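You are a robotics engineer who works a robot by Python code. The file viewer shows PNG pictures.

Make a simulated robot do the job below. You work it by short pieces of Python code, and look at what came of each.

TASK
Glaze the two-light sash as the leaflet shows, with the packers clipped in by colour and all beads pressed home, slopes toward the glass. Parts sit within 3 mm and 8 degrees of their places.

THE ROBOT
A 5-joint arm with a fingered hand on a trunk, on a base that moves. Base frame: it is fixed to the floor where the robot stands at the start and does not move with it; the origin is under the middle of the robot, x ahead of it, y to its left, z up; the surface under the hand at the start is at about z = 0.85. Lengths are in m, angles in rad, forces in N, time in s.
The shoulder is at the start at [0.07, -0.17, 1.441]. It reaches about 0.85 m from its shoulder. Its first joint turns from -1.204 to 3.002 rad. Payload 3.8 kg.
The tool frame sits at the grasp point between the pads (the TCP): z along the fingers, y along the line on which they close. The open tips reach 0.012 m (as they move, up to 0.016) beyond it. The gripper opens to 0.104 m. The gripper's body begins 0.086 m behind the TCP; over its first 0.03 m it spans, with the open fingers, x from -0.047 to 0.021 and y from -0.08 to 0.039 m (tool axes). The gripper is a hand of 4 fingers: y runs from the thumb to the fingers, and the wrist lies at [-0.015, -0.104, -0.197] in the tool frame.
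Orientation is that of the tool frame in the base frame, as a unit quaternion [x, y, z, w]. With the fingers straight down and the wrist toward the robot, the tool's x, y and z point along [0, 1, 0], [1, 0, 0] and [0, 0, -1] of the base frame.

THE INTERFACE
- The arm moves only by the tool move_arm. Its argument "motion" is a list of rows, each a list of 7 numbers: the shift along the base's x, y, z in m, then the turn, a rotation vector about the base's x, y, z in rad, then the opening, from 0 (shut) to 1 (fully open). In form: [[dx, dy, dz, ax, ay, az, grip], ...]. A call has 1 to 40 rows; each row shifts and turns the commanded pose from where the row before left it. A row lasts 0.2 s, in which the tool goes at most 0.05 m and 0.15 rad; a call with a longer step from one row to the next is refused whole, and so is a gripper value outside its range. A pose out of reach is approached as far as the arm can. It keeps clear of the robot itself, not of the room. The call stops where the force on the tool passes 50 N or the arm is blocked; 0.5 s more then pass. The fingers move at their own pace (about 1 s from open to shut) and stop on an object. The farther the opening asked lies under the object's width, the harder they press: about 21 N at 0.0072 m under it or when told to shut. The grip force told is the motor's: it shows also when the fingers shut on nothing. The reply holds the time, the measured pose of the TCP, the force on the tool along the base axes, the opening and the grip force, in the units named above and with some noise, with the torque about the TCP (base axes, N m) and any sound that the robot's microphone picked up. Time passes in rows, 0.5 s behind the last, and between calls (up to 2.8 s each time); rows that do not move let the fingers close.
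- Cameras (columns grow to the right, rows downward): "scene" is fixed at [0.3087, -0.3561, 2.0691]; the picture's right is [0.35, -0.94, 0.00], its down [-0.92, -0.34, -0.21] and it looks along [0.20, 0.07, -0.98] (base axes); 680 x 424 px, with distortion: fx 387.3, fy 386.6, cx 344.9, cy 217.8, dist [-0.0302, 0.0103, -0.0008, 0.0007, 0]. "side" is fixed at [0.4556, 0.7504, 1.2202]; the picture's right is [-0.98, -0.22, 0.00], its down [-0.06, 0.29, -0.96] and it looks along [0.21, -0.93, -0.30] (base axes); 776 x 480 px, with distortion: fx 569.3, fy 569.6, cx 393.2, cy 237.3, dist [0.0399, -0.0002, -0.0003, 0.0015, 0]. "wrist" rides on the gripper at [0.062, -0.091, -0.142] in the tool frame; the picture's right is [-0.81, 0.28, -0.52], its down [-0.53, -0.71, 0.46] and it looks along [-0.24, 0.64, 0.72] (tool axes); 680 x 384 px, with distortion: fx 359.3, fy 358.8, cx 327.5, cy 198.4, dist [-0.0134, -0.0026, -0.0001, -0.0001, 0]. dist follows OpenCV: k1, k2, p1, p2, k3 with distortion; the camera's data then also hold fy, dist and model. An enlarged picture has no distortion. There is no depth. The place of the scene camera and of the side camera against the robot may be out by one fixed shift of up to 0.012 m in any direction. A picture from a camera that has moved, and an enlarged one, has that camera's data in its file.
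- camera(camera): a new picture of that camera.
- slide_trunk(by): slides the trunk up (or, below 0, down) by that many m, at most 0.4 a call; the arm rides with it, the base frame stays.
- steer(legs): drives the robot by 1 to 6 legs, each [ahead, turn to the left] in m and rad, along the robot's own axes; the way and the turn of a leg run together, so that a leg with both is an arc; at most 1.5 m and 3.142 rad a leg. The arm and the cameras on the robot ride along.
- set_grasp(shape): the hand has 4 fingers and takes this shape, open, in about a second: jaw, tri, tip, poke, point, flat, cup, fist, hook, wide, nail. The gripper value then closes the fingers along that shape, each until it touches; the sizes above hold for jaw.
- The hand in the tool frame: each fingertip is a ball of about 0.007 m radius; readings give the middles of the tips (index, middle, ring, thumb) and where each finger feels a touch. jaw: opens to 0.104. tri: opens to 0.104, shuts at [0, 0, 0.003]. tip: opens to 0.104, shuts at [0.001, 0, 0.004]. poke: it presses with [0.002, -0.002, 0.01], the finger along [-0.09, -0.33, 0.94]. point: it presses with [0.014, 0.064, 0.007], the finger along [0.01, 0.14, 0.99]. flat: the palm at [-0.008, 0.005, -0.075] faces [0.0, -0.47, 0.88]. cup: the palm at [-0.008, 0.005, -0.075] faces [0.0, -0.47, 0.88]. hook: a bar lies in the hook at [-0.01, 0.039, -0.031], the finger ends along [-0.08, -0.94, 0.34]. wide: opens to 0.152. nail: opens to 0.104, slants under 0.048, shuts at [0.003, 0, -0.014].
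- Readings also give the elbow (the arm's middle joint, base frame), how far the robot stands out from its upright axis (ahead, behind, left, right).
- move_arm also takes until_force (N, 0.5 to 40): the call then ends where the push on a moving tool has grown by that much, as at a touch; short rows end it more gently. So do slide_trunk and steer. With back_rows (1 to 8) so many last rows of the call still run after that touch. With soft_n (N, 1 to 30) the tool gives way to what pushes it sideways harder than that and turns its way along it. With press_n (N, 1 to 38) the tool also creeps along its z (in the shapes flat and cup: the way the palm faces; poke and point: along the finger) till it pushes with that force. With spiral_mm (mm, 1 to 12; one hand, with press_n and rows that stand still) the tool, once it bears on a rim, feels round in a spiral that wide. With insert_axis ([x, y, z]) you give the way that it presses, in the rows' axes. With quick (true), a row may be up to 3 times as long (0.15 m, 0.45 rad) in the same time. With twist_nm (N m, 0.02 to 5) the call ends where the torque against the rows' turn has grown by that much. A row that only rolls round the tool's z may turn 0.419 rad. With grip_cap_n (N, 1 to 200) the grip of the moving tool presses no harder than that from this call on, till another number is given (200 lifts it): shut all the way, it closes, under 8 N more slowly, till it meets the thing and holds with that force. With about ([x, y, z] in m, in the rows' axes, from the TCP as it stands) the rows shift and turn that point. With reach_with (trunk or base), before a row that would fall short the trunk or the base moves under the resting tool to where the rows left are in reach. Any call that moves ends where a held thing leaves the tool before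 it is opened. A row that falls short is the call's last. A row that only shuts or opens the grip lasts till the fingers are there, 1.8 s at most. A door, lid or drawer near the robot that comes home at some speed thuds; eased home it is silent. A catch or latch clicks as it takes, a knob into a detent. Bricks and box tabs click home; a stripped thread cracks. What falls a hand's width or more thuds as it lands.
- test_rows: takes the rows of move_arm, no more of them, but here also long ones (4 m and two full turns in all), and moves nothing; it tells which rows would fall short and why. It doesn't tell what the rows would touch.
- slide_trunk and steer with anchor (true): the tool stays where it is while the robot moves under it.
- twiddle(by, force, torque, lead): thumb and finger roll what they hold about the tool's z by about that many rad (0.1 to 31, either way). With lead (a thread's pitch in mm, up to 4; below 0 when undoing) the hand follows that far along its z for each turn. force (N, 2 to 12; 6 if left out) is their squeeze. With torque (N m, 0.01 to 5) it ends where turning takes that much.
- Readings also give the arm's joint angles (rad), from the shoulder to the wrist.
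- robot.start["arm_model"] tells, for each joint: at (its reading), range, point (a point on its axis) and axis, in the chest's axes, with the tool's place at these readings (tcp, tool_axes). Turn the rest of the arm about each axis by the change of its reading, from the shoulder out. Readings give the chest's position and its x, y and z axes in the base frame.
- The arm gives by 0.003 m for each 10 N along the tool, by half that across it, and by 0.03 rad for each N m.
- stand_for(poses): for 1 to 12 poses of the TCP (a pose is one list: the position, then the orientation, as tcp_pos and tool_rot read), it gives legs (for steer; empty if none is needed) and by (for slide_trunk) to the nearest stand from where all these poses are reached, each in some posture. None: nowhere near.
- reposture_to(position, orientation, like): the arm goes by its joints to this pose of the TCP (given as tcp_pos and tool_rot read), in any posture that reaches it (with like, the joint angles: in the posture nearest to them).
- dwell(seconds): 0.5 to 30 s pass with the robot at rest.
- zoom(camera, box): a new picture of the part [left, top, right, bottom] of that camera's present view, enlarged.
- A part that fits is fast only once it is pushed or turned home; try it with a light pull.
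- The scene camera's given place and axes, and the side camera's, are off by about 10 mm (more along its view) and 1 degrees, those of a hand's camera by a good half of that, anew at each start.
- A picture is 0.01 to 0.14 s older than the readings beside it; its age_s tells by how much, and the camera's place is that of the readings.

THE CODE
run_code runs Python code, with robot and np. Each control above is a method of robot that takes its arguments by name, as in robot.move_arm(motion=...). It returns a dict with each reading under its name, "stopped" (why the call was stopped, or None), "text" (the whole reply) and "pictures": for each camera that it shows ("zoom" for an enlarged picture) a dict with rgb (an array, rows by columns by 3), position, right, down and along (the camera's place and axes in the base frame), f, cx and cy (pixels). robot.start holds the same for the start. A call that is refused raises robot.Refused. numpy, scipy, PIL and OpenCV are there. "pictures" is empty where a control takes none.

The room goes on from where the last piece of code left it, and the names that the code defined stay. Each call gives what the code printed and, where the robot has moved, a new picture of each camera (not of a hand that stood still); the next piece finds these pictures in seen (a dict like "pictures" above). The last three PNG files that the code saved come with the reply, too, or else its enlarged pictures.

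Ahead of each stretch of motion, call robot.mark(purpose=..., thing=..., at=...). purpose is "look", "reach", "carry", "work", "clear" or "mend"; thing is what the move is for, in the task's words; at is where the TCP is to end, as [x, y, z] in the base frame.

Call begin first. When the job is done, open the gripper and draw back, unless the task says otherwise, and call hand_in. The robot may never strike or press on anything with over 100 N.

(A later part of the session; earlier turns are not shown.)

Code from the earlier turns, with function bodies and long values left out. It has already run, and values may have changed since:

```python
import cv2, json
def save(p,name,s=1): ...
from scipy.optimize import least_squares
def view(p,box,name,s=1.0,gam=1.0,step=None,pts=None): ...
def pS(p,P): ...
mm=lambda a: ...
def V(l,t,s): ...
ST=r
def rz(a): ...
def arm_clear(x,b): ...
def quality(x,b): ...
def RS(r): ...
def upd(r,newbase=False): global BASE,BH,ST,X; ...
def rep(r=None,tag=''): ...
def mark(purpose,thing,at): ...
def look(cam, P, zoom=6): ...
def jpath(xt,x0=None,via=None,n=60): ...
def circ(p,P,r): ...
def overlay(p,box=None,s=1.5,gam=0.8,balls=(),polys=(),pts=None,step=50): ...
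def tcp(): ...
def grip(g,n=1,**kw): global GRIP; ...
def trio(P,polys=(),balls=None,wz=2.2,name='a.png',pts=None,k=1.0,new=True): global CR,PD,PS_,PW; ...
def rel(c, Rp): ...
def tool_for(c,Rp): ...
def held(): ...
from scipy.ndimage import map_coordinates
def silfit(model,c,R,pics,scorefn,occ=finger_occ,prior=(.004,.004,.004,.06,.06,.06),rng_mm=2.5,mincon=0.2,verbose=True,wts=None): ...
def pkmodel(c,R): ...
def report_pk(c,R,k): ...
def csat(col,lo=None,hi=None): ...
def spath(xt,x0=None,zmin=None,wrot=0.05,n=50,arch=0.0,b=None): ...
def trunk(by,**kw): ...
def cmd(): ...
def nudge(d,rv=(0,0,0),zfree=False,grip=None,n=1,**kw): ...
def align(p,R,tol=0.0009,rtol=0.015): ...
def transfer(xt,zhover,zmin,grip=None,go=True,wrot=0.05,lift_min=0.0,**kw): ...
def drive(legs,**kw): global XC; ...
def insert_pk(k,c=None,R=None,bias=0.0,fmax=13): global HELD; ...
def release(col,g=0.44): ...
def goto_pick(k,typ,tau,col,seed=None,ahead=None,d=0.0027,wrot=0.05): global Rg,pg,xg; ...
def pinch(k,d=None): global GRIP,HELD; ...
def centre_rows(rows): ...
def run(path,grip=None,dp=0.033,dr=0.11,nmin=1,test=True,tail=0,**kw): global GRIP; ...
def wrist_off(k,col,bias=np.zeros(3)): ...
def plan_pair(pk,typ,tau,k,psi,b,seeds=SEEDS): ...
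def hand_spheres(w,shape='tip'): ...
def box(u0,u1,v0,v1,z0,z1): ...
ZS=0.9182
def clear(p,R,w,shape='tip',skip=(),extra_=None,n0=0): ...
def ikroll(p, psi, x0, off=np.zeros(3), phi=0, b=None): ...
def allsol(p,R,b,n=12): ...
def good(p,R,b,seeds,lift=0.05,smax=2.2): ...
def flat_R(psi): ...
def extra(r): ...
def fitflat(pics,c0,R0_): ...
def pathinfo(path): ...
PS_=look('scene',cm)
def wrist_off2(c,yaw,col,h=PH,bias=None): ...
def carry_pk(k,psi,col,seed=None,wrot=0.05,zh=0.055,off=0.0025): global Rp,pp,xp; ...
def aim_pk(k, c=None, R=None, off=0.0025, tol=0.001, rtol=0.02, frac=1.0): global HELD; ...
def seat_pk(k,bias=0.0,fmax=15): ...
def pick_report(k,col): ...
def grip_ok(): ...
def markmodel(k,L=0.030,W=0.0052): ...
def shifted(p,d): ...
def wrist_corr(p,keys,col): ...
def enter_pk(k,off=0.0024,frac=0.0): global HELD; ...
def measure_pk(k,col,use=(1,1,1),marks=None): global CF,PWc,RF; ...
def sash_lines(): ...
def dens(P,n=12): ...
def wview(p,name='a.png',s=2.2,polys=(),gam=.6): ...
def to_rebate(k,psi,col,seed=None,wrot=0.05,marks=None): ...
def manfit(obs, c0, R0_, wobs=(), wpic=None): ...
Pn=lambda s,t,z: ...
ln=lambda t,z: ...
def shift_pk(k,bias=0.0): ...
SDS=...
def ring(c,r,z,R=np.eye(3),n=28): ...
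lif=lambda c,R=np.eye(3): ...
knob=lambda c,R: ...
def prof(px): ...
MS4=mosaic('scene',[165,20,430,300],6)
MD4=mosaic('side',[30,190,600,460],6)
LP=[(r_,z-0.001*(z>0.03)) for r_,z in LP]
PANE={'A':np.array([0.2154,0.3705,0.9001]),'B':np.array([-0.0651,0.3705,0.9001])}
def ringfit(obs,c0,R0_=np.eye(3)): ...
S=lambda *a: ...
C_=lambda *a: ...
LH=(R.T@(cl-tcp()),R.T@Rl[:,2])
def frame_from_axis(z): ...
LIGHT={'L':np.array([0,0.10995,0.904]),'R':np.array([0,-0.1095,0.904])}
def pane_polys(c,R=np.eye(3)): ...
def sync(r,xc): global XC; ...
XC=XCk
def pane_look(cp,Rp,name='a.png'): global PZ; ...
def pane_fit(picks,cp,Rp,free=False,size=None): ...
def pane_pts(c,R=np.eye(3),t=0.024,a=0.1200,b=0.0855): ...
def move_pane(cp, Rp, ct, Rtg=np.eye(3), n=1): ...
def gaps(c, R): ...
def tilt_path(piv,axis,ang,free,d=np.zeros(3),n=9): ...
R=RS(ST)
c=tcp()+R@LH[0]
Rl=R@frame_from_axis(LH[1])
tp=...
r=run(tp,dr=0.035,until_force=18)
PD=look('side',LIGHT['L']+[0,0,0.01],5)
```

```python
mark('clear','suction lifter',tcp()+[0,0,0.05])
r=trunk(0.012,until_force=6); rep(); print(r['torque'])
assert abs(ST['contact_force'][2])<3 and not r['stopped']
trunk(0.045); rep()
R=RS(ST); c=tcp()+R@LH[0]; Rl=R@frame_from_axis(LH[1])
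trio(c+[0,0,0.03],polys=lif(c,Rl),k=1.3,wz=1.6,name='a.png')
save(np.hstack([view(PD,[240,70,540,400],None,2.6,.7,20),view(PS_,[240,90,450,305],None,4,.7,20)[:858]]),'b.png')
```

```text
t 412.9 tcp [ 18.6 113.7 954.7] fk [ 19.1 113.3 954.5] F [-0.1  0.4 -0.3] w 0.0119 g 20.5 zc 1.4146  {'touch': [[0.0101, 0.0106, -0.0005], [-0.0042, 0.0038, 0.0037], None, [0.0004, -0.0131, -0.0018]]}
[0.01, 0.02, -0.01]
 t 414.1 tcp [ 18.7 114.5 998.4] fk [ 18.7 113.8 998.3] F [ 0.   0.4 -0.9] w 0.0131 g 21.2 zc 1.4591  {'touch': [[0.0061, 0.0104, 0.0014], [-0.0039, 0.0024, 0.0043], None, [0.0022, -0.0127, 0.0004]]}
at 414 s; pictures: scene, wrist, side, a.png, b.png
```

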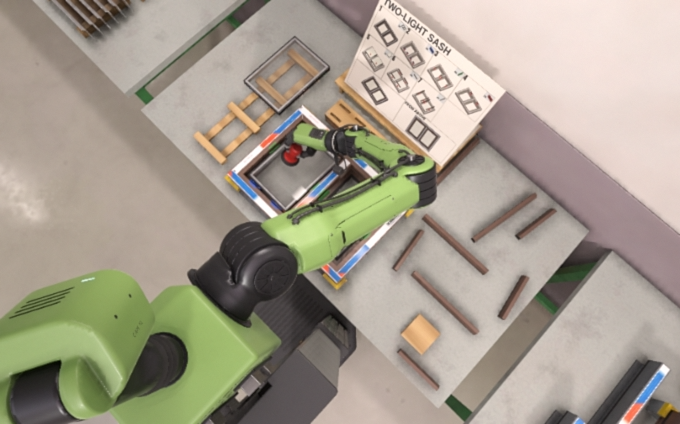

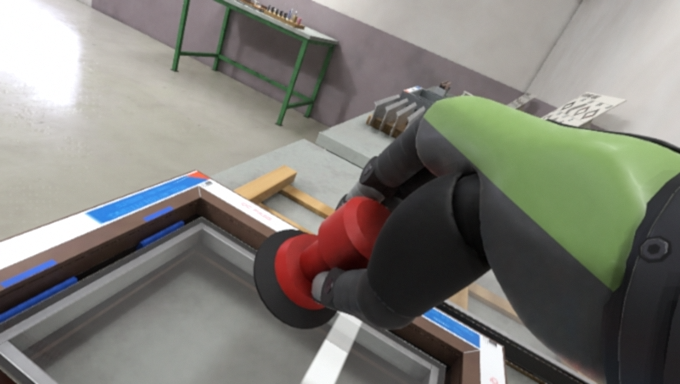

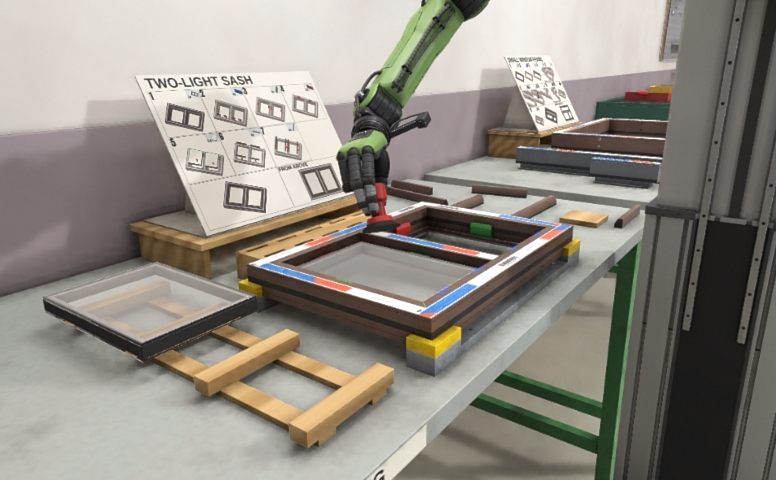

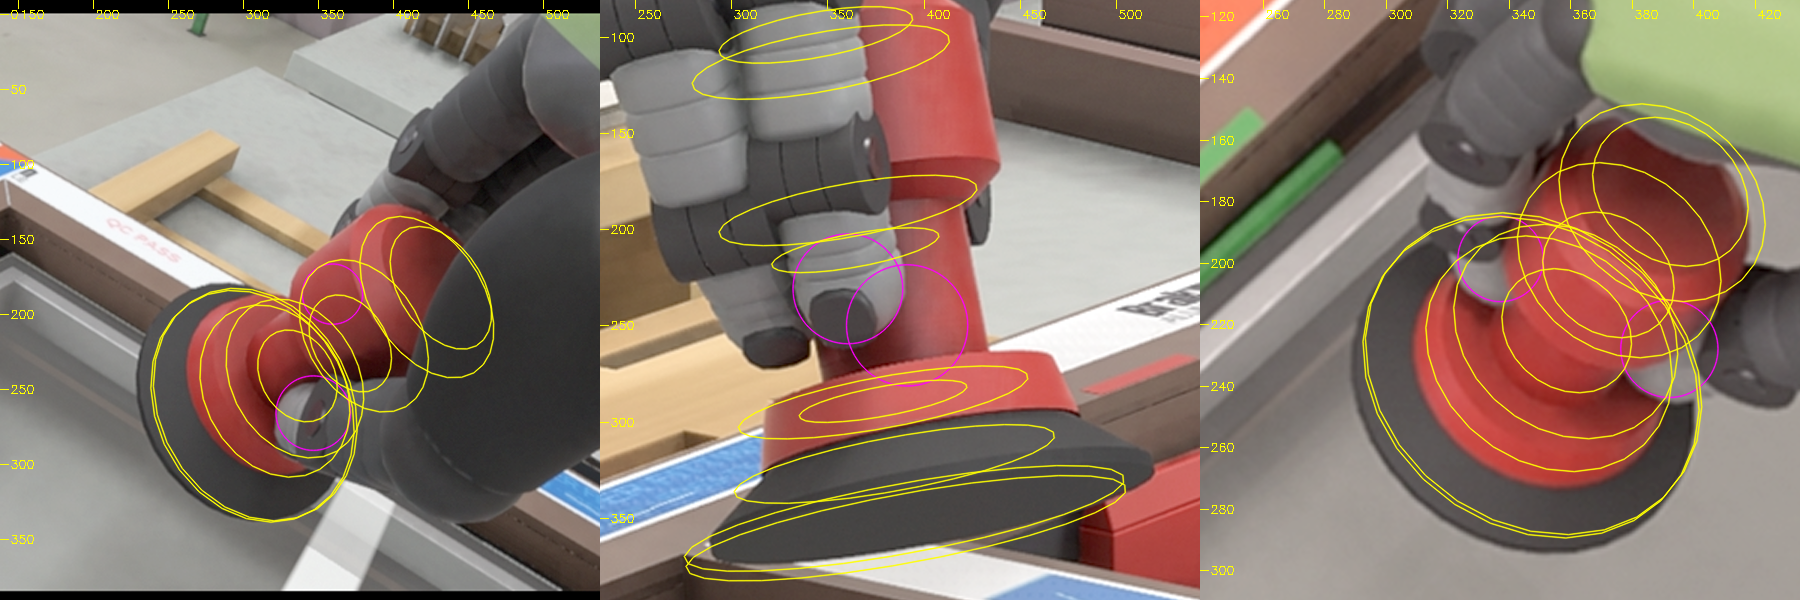

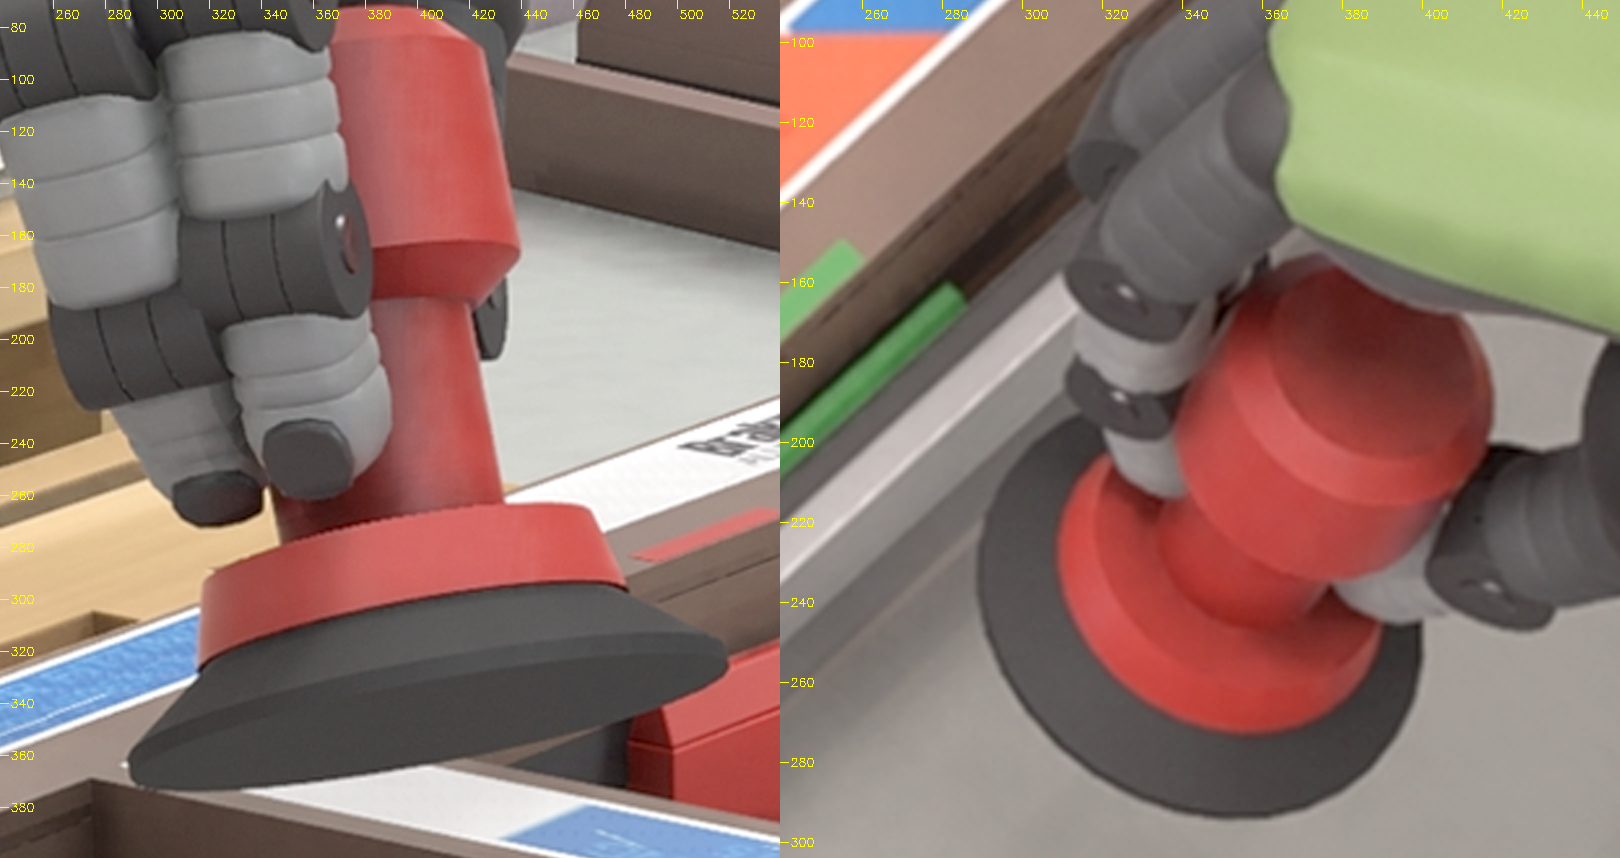

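```python
vs=V(240,70,2.6); vc=V(240,90,4); S=lambda *a:[np.array(vs(*q)).ravel() for q in a]; C_=lambda *a:[np.array(vc(q[0]-780,q[1])).ravel() for q in a]
obs=[(PD,8,S((130,772),(250,788),(450,762),(600,712),(727,660),(600,645),(400,672),(250,715))),(PD,6,S((197,668),(300,625),(450,592),(626,587))),(PD,5,S((205,577),(350,520),(500,503),(590,510))),(PD,2,S((380,246),(450,240),(520,252))),
(PS_,7,C_((977,570),(1000,480),(1060,425),(1010,680),(1100,770),(1240,818),(1370,770),(1423,640))),(PS_,6,C_((1058,540),(1080,480),(1100,650),(1250,732),(1350,695))),(PS_,0,C_((1268,345),(1310,430),(1385,460),(1460,420)))]
cl,Rl2=ringfit(obs,c+[-0.002,0,0.002],Rl); print(mm(cl),Rl2[:,2])
R=RS(ST); LH=(R.T@(cl-tcp()),R.T@Rl2[:,2]); print(mm(LH[0]),LH[1]); HELD=(LH[0],frame_from_axis(LH[1]))
trio(c+[0,0,0.03],polys=lif(cl,Rl2),k=1.3,new=False)
def patch_shift(M,P,r=0.018):
    # shift of a flat patch of the sash top between mosaic M and now, in the sash frame
    p=look(M['cam'],P); g=np.arange(-r,r,0.0002); G=np.stack(np.meshgrid(g,g,indexing='ij'),-1).reshape(-1,2); Q=np.c_[G,np.zeros(len(G))]+P; ims=[]
    for q in(M,p):
        U=pS(q,Q); im=map_coordinates(q['rgb'].astype(np.float32).mean(2),[U[:,1],U[:,0]],order=1).reshape(len(g),len(g)).astype(np.float32); ims.append((im-im.mean())/im.std())
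    W=np.eye(2,3,dtype=np.float32); cc,W=cv2.findTransformECC(ims[0],ims[1],W,cv2.MOTION_TRANSLATION,(3,100,1e-6),None,5)
    return np.array([W[1,2],W[0,2]])*0.0002,cc
def sash_shift(M=None,pts=((-0.14,0.215),(0.14,0.215),(-0.14,-0.215),(0.14,-0.215),(-0.14,0.06))):
    for q in pts:
        try: d,cc=patch_shift(MS4 if M is None else M,np.r_[q,ZS],0.012); print(q,mm(d),round(cc,3))
        except Exception as e: print(q,'fail')
sash_shift(); sash_shift(MD4)
```

```text
res 0.3 0.82 [-1.08 -0.26]
[  2.4 118.3 971.7] [ 0.3862 -0.2216  0.8954]
[ 6.7 -4.  30.5] [-0.0476  0.093  -0.9945]
(-0.14, 0.215) [1.2 0.1] 0.998
(0.14, 0.215) [ 1.1 -0. ] 0.999
(-0.14, -0.215) [1.1 0.2] 0.994
(0.14, -0.215) fail
(-0.14, 0.06) [1.1 0.7] 0.999
(-0.14, 0.215) [1.3 0.3] 0.999
(0.14, 0.215) [1.2 0. ] 0.999
(-0.14, -0.215) [0.9 0.3] 0.984
(0.14, -0.215) [1.  0.1] 0.998
(-0.14, 0.06) [ 1.2 -7.8] 0.996
at 414 s; pictures: a.png
```

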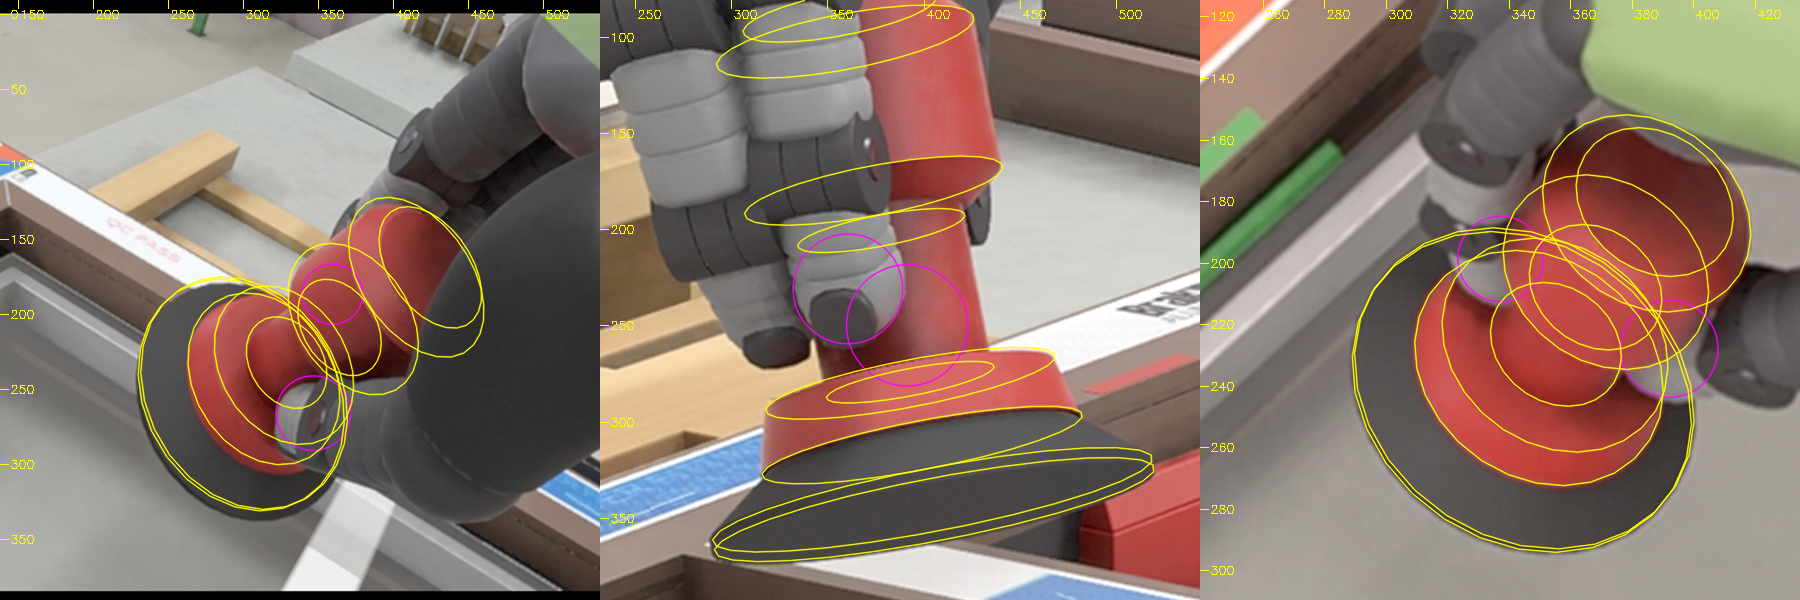

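```python
DS=np.array([0.0011,0.0001,0]); 
for psi in(95,105,115,125):
    out=[]
    for n,c,vb in(('A',PANE['A'],0.04),('A',PANE['A'],0.08),('R',LIGHT['R']+DS,-0.395)):
        b=np.array([-0.403,vb,np.pi/2]); x=good(*tool_for(c,rz(np.radians(psi))),b,SDS[:2],lift=0.0)
        out.append(f'{n}:'+('None' if x is None else f'{x.round(2).tolist()} q{quality(x,b)[1]:.1f} c{arm_clear(x,b):.2f}'))
    print(psi,*out)
```

```text
95 A:[-0.83, 1.43, 1.18, 0.41, 1.34, 1.37] q1.0 c0.11 A:[-0.84, 1.33, 1.14, 0.45, 1.24, 1.4] q1.0 c0.11 R:[-0.84, 1.04, 1.83, -0.23, 0.95, 1.45] q1.0 c0.14
105 A:[-0.85, 1.49, 1.11, 0.6, 1.26, 1.35] q1.1 c0.09 A:[-0.87, 1.4, 1.08, 0.63, 1.17, 1.38] q1.0 c0.09 R:[-0.9, 1.17, 1.81, -0.09, 0.94, 1.44] q0.8 c0.14
115 A:[-0.87, 1.54, 1.03, 0.79, 1.19, 1.32] q1.2 c0.08 A:[-0.9, 1.46, 1.02, 0.81, 1.1, 1.35] q1.1 c0.08 R:[-0.95, 1.28, 1.78, 0.05, 0.91, 1.43] q0.7 c0.14
125 A:[-0.9, 1.61, 0.95, 0.98, 1.11, 1.3] q1.5 c0.07 A:[-0.93, 1.53, 0.95, 0.98, 1.02, 1.33] q1.3 c0.07 R:[-0.98, 1.38, 1.75, 0.19, 0.86, 1.42] q0.6 c0.14
at 414 s; pictures: none, as the robot has not moved
```

```python
PSI=120; mark('carry','suction lifter',PANE['A']+[0,0,0.031])
r=drive([[0.06-BASE[1],np.pi/2-BASE[2]]])
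pg,Rg=tool_for(PANE['A'],rz(np.radians(PSI))); xg=good(pg,Rg,BASE,SDS[:2],lift=0.05); print(xg)
transfer(xg,0.05,0.985); align(pg,Rg)
c,Rl=held(); print(mm(c),Rl[:,2])
trunk(-(c[2]-0.9001-0.012)); rep(); c,Rl=held(); print(mm(c),Rl[:,2])
trio(c+[0,0,0.02],polys=lif(c,Rl),k=1.3,wz=1.6,pts=[PANE['A']])
```

```text
base [-0.4038  0.0546] 89.6
 t 416.2 tcp [ 24.4 384.4 998.4] fk [ 24.2 385.  998.7] F [ 0.3  0.5 -1. ] w 0.0114 g 20.7 zc 1.4595  {'touch': [[0.0066, 0.0109, 0.0005], [-0.005, 0.0031, 0.0041], None, [0.0009, -0.0131, -0.0006]]}
[-0.8935  1.5543  0.9965  0.8873  1.121   1.3195]
lift 0.0 {'zmin': 0.999, 'zmax': 1.072, 'end': [219.4, 374.0, 1071.6], 'clear': 0.14, 'tilt': 29.0, 'jump': 0.011}
   band -3.0..3.5 mm
 t 418.2 tcp [ 219.8  377.5 1069.6] fk [ 219.4  375.6 1070.2] F [ 0.   0.2 -1.1] w 0.0124 g 21.0 zc 1.4582  {'touch': [[0.0071, 0.011, 0.0007], [-0.0045, 0.0034, 0.0028], None, [0.0005, -0.0123, -0.0002]]}
aligned t 419.6 tcp [ 221.4  374.6 1069.7] fk [ 220.4  373.2 1069.5] F [ 0.5 -0.8 -1. ] w 0.0116 g 20.8 zc 1.459  {'touch': [[0.0071, 0.0112, 0.0009], [-0.0041, 0.0035, 0.0031], None, [0.0022, -0.0124, -0.0002]]}
[ 216.8  370.5 1038.6] [ 0.0027 -0.0037  1.    ]
 t 421.6 tcp [220.9 375.1 944.6] fk [220.7 374.1 944.2] F [-0.6 -0.9 -1.4] w 0.0118 g 21.1 zc 1.3328  {'touch': [[0.0068, 0.0108, 0.0009], [-0.0047, 0.0036, 0.0005], None, [0.0007, -0.0123, -0.0005]]}
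[216.8 371.2 913.3] [ 0.0025 -0.0037  1.    ]
at 422 s; pictures: scene, wrist, side, a.png
```

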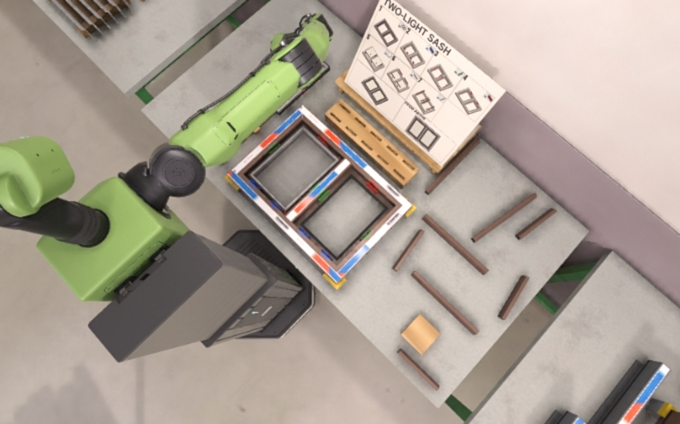

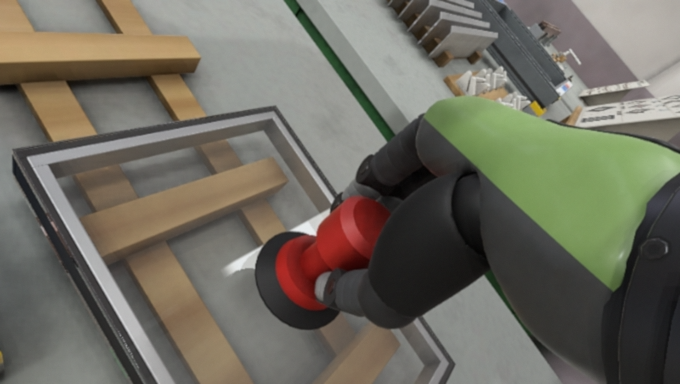

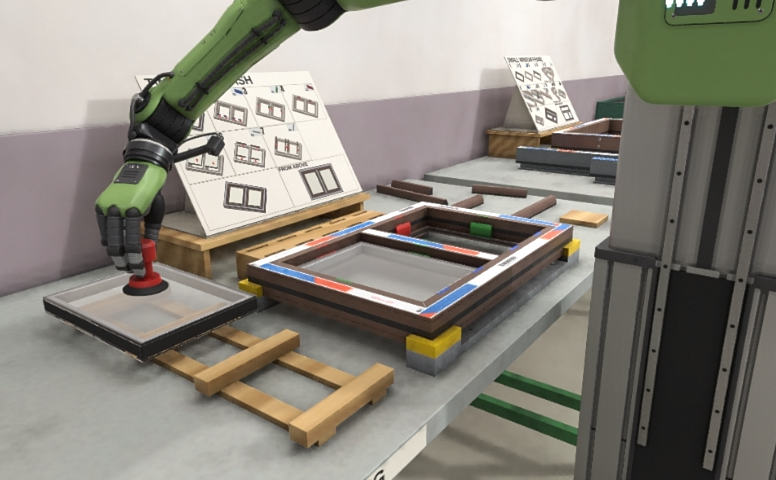

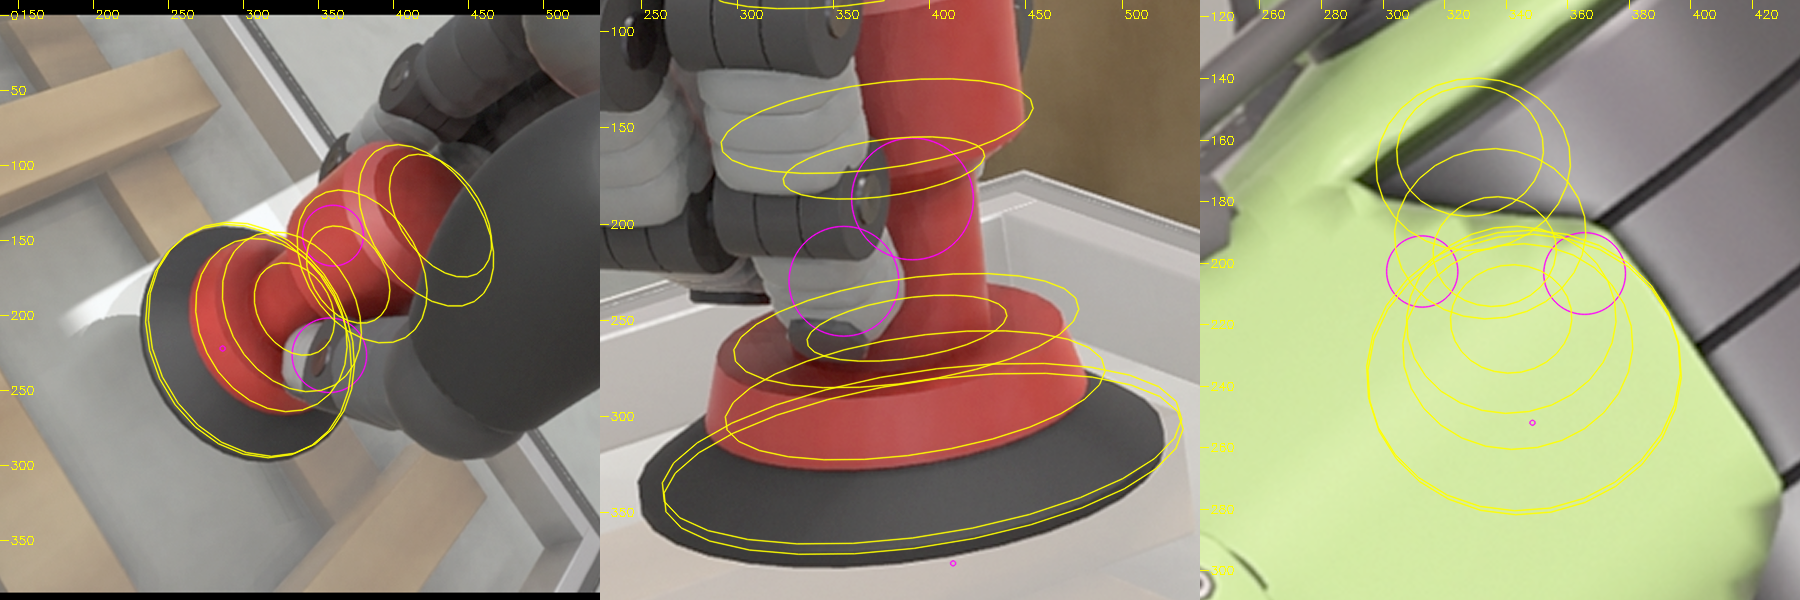

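```python
q=look('wrist',c,1.0); wview(q,'a.png',polys=pane_polys(PANE['A'])[:1]+lif(c,Rl)[-1:],gam=.8)
PD=look('side',c+[0,0,0.012],6); save(view(PD,[220,80,560,380],None,3.5,.6,20),'b.png')
```

```text
at 422 s; pictures: a.png, b.png
```

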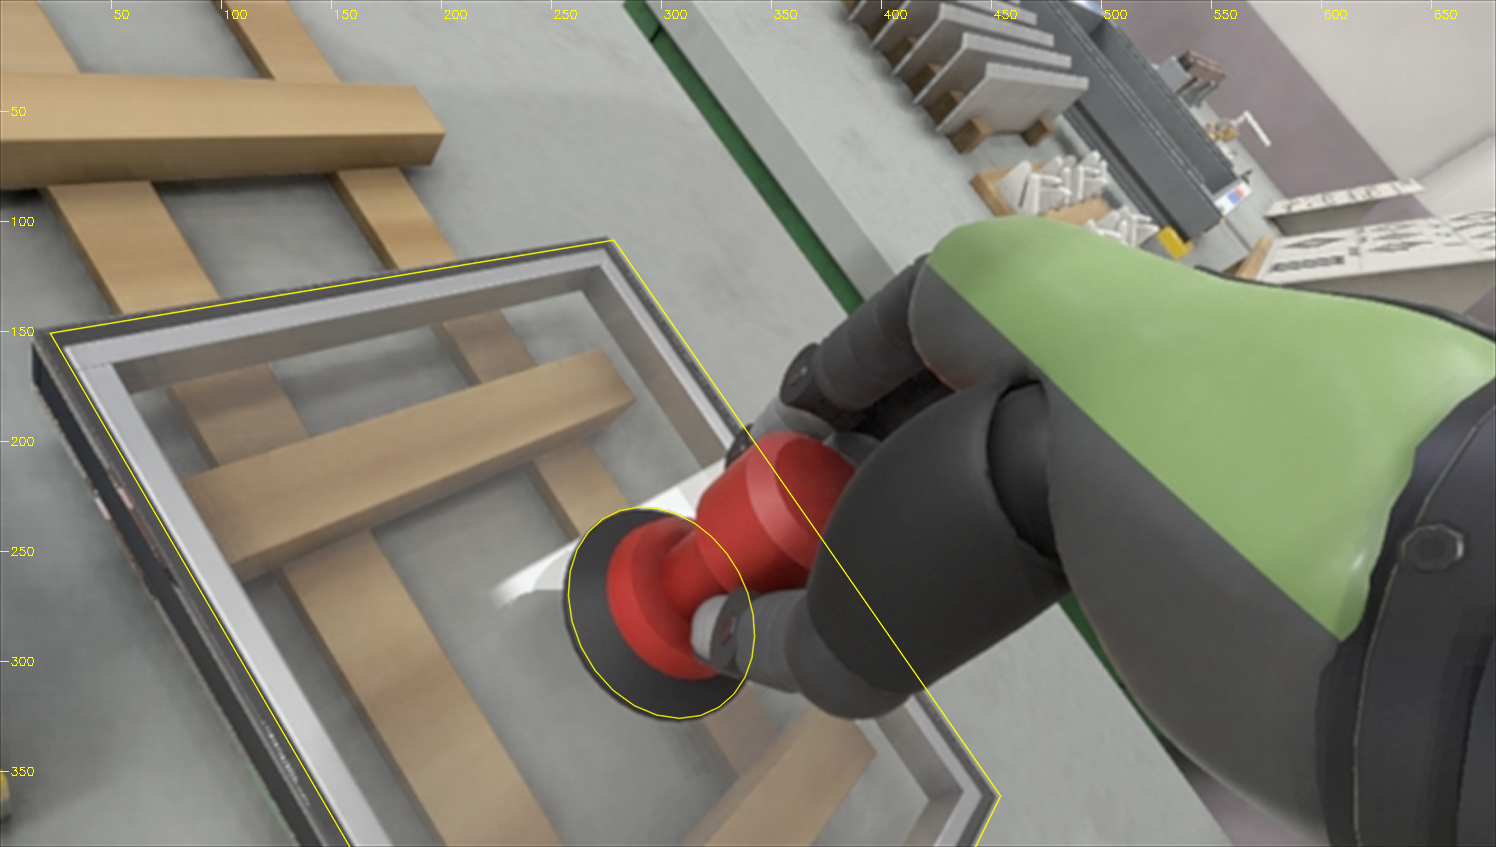

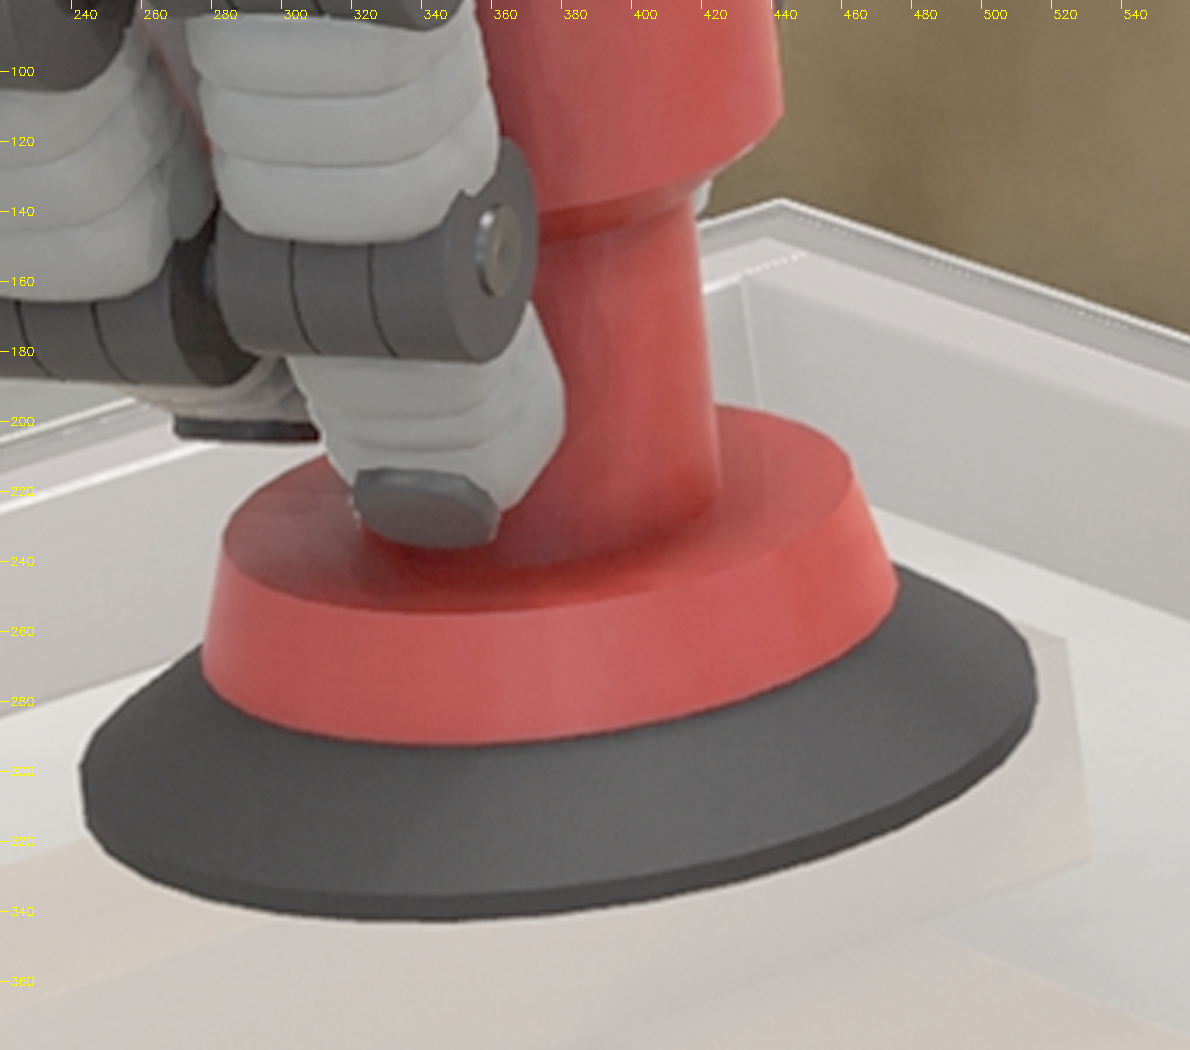

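```python
def register(p,wobs):
    def f(x): return np.concatenate([(pS(shifted(p,x),np.array(P))[0]-np.array(uv).ravel())/circ(p,np.array(P),.001)[1] for P,uv in wobs]+[x/.01])
    s=least_squares(f,np.zeros(3),x_scale=.001); print('reg',mm(s.x),s.fun[:-3].round(1)); return shifted(p,s.x)
w_=V(0,0,2.2); P=pane_pts(PANE['A']); q2=register(q,[(P[0],w_(36,330)),(P[3],w_(607,235)),(P[2],w_(999,796))])
vs=V(220,80,3.5); S=lambda *a:[np.array(vs(*t)).ravel() for t in a]; W_=lambda *a:[np.array(w_(*t)).ravel() for t in a]
obs=[(PD,8,S((85,810),(200,900),(430,922),(700,895),(900,828),(1037,700))),(PD,6,S((202,665),(300,730),(470,744),(700,712),(850,645),(899,585))),(PD,5,S((223,550),(320,603),(480,611),(700,572),(851,470),(740,406))),(q2,8,W_((563,590),(580,535),(640,507),(580,670),(630,710),(680,720)))]
cl,Rl2=ringfit(obs,c,Rl); print(mm(cl),Rl2[:,2],mm(cl-PANE['A']))
```

```text
reg [ 1.1  2.  -0.8] [-0.3 -0.5  0.8  0.6 -0.4  0. ]
res 0.45 1.73 [ 1.64 -0.26]
[218.1 372.8 911.6] [-0.002  -0.0324  0.9995] [ 2.7  2.3 11.5]
at 422 s; pictures: none, as the robot has not moved
```

```python
import inspect
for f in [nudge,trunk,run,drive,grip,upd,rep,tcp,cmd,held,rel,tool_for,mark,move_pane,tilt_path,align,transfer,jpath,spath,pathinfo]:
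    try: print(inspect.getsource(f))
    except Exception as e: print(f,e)
```

```text
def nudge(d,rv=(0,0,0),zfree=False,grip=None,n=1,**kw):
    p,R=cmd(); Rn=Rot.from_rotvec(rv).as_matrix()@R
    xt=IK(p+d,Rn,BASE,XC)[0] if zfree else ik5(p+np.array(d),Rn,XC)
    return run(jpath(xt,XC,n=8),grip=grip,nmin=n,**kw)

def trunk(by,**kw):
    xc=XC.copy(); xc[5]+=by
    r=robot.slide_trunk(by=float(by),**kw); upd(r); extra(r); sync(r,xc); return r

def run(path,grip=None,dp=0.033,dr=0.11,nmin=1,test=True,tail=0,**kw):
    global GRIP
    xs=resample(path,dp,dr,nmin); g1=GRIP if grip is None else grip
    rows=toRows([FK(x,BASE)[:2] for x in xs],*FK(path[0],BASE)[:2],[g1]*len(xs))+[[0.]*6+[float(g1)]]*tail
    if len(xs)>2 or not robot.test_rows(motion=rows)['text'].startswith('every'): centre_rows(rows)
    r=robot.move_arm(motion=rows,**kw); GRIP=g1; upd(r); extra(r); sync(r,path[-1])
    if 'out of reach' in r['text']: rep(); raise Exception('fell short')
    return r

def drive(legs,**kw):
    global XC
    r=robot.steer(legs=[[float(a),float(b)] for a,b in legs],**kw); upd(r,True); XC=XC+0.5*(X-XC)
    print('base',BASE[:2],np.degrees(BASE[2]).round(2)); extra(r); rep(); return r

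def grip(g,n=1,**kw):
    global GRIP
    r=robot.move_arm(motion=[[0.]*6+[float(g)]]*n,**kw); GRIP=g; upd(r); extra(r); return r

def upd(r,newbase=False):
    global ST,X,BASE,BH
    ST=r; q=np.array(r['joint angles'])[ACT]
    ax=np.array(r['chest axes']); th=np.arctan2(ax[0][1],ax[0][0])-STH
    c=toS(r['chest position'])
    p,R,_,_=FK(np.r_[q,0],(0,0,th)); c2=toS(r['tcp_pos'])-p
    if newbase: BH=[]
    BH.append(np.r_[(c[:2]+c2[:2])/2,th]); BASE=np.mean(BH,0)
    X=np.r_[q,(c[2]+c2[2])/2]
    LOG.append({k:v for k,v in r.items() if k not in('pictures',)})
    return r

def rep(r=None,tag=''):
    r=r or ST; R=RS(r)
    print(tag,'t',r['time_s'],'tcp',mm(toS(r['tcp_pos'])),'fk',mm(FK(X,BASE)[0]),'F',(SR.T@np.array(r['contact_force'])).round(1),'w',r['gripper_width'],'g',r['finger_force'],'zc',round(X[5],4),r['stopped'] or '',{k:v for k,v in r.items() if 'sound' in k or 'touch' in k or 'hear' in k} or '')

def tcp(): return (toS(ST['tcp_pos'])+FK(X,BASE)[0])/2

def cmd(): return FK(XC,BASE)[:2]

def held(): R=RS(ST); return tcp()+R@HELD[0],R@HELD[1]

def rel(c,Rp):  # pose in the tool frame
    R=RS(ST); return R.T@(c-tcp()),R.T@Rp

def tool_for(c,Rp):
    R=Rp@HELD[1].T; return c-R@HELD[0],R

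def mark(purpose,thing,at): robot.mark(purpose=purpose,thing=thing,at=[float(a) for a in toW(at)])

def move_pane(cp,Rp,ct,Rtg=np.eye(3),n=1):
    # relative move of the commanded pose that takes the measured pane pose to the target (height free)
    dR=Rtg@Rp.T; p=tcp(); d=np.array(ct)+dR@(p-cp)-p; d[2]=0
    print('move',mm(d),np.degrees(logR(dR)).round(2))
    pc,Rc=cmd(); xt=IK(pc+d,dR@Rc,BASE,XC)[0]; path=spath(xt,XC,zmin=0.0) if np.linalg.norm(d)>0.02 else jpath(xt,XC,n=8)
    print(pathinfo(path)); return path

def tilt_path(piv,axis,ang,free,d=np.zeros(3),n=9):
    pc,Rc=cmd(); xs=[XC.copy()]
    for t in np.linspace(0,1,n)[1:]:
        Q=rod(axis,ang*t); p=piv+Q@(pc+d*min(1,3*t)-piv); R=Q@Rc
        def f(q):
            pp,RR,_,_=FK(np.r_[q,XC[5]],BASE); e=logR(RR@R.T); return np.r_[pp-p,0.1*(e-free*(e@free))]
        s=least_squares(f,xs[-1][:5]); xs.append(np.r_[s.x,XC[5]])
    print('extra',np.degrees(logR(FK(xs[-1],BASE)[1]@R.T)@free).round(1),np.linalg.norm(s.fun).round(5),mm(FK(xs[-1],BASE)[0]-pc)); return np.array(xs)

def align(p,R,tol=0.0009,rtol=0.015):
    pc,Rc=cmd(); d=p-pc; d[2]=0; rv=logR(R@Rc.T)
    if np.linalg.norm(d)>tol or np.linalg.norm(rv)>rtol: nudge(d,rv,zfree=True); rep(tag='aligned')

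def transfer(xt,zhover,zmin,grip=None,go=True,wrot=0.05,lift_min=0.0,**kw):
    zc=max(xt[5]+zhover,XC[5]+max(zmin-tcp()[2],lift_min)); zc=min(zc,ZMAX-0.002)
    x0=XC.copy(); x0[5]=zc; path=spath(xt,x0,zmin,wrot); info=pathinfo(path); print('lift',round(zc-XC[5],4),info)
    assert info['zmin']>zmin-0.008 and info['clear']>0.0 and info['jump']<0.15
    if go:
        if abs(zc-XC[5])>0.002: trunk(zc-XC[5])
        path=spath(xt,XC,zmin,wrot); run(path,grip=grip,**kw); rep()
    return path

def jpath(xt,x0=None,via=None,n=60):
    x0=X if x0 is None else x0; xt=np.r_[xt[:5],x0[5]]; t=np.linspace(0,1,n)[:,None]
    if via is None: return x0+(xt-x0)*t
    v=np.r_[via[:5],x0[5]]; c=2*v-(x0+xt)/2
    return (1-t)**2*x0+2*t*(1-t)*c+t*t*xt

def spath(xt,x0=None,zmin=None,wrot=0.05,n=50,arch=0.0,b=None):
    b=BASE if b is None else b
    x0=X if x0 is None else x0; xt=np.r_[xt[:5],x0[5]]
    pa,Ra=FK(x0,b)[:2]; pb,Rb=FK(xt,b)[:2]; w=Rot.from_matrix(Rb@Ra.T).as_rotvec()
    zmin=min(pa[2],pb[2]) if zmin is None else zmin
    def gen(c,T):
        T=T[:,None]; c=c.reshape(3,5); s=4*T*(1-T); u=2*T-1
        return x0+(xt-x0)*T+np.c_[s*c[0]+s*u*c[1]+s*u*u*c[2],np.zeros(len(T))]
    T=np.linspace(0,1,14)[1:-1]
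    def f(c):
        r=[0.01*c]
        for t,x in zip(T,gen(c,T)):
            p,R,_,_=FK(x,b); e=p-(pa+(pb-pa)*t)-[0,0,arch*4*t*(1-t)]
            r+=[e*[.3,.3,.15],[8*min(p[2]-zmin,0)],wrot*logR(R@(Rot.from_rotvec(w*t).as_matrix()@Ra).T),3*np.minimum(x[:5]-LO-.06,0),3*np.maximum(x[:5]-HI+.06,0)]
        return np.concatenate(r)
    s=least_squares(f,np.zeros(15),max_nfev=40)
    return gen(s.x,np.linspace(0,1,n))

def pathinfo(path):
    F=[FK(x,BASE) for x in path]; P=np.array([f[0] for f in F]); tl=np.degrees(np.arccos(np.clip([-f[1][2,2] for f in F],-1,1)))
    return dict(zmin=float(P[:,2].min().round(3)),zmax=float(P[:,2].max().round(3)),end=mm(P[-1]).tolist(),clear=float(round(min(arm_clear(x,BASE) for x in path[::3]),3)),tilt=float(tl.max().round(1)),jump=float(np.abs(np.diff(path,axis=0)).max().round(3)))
at 422 s; pictures: none, as the robot has not moved
```

```python
rep(); print(X.round(3),XC.round(3),BASE)
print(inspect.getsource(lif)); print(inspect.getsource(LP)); print(LH)
trio(np.array([0.218,0.372,0.92]),polys=pane_polys(np.array(PANE['A'])))
```

```text
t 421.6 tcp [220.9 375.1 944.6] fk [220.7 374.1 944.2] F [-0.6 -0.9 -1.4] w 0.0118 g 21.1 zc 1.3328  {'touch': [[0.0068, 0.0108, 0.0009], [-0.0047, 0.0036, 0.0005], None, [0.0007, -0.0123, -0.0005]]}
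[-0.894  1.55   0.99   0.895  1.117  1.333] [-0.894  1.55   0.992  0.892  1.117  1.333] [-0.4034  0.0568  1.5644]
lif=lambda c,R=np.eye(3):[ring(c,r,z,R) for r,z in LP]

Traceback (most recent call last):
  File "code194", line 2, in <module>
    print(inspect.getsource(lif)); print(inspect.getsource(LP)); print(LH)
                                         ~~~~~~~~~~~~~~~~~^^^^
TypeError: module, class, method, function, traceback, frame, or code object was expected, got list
at 422 s; pictures: none, as the robot has not moved
```

```python
print(LP,LH, cl, Rl2)
trio(np.array([0.218,0.372,0.92]),polys=pane_polys(np.array(PANE['A']))+lif(cl,Rl2))
```

```text
[(0.0128, 0.0662), (0.017, 0.0625), (0.017, 0.042499999999999996), (0.011, 0.0372), (0.011, 0.017), (0.019, 0.0168), (0.021, 0.0086), (0.0288, 0.0013), (0.0288, 0.0)] (array([ 0.0067, -0.004 ,  0.0305]), array([-0.0476,  0.093 , -0.9945])) [0.2181 0.3728 0.9116] [[-0.5006 -0.8657 -0.002 ]
 [ 0.8653 -0.5003 -0.0324]
 [ 0.0271 -0.018   0.9995]]
at 422 s; pictures: a.png
```

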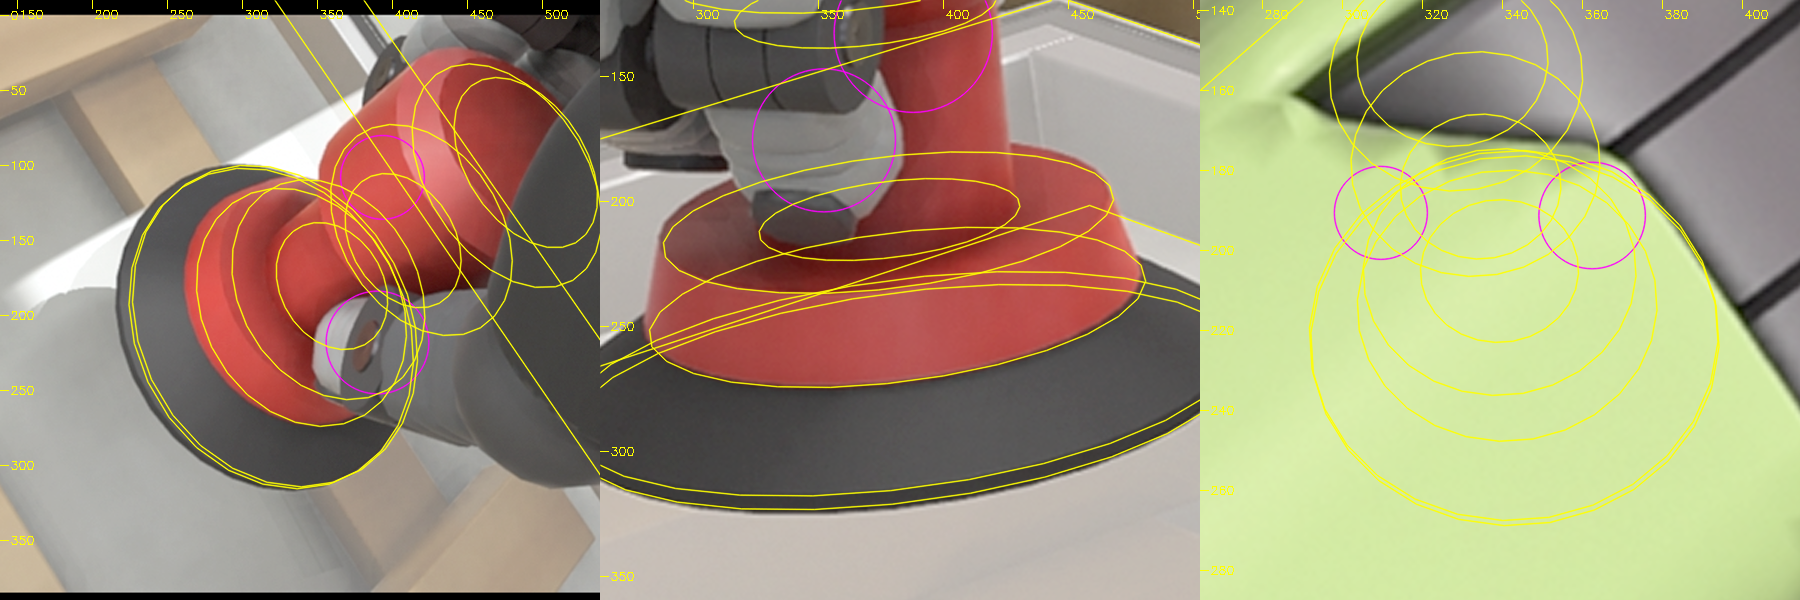

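```python
mark('reach','second pane',np.array([0.2183,0.372,0.932]))
p0=tcp()
nudge([-0.003,-0.003,0],zfree=True); rep()
print(mm(tcp()-p0))
trunk(-0.018,until_force=16); rep()
cl=tcp()+RS(ST)@LH[0]
print(mm(cl))
trio(np.array([0.2154,0.3705,0.91]),polys=pane_polys(np.array(PANE['A']))+lif(np.array([0.2154,0.3705,0.9001])))
```

```text
t 422.2 tcp [217.2 371.6 938.1] fk [217.5 370.9 938. ] F [-0.6  0.6 -0.4] w 0.0118 g 20.7 zc 1.3325  {'touch': [[0.0066, 0.011, 0.0012], [-0.0054, 0.0035, 0.0013], None, [0.001, -0.0126, -0.0001]]}
[-3.4 -3.4 -6.3]
 t 423.9 tcp [219.6 371.4 931.1] fk [220.1 372.3 931.1] F [ 1.2 -1.1  4.2] w 0.011 g 20.6 zc 1.3214 the force on the tool changed by as much as was asked; the commanded pose is now the measured one {'touch': [[0.0071, 0.0104, 0.0027], [-0.0052, 0.0032, 0.0004], None, [0.0008, -0.0113, -0.0002]]}
[215.8 368.4 900.1]
at 424 s; pictures: scene, wrist, side, a.png
```

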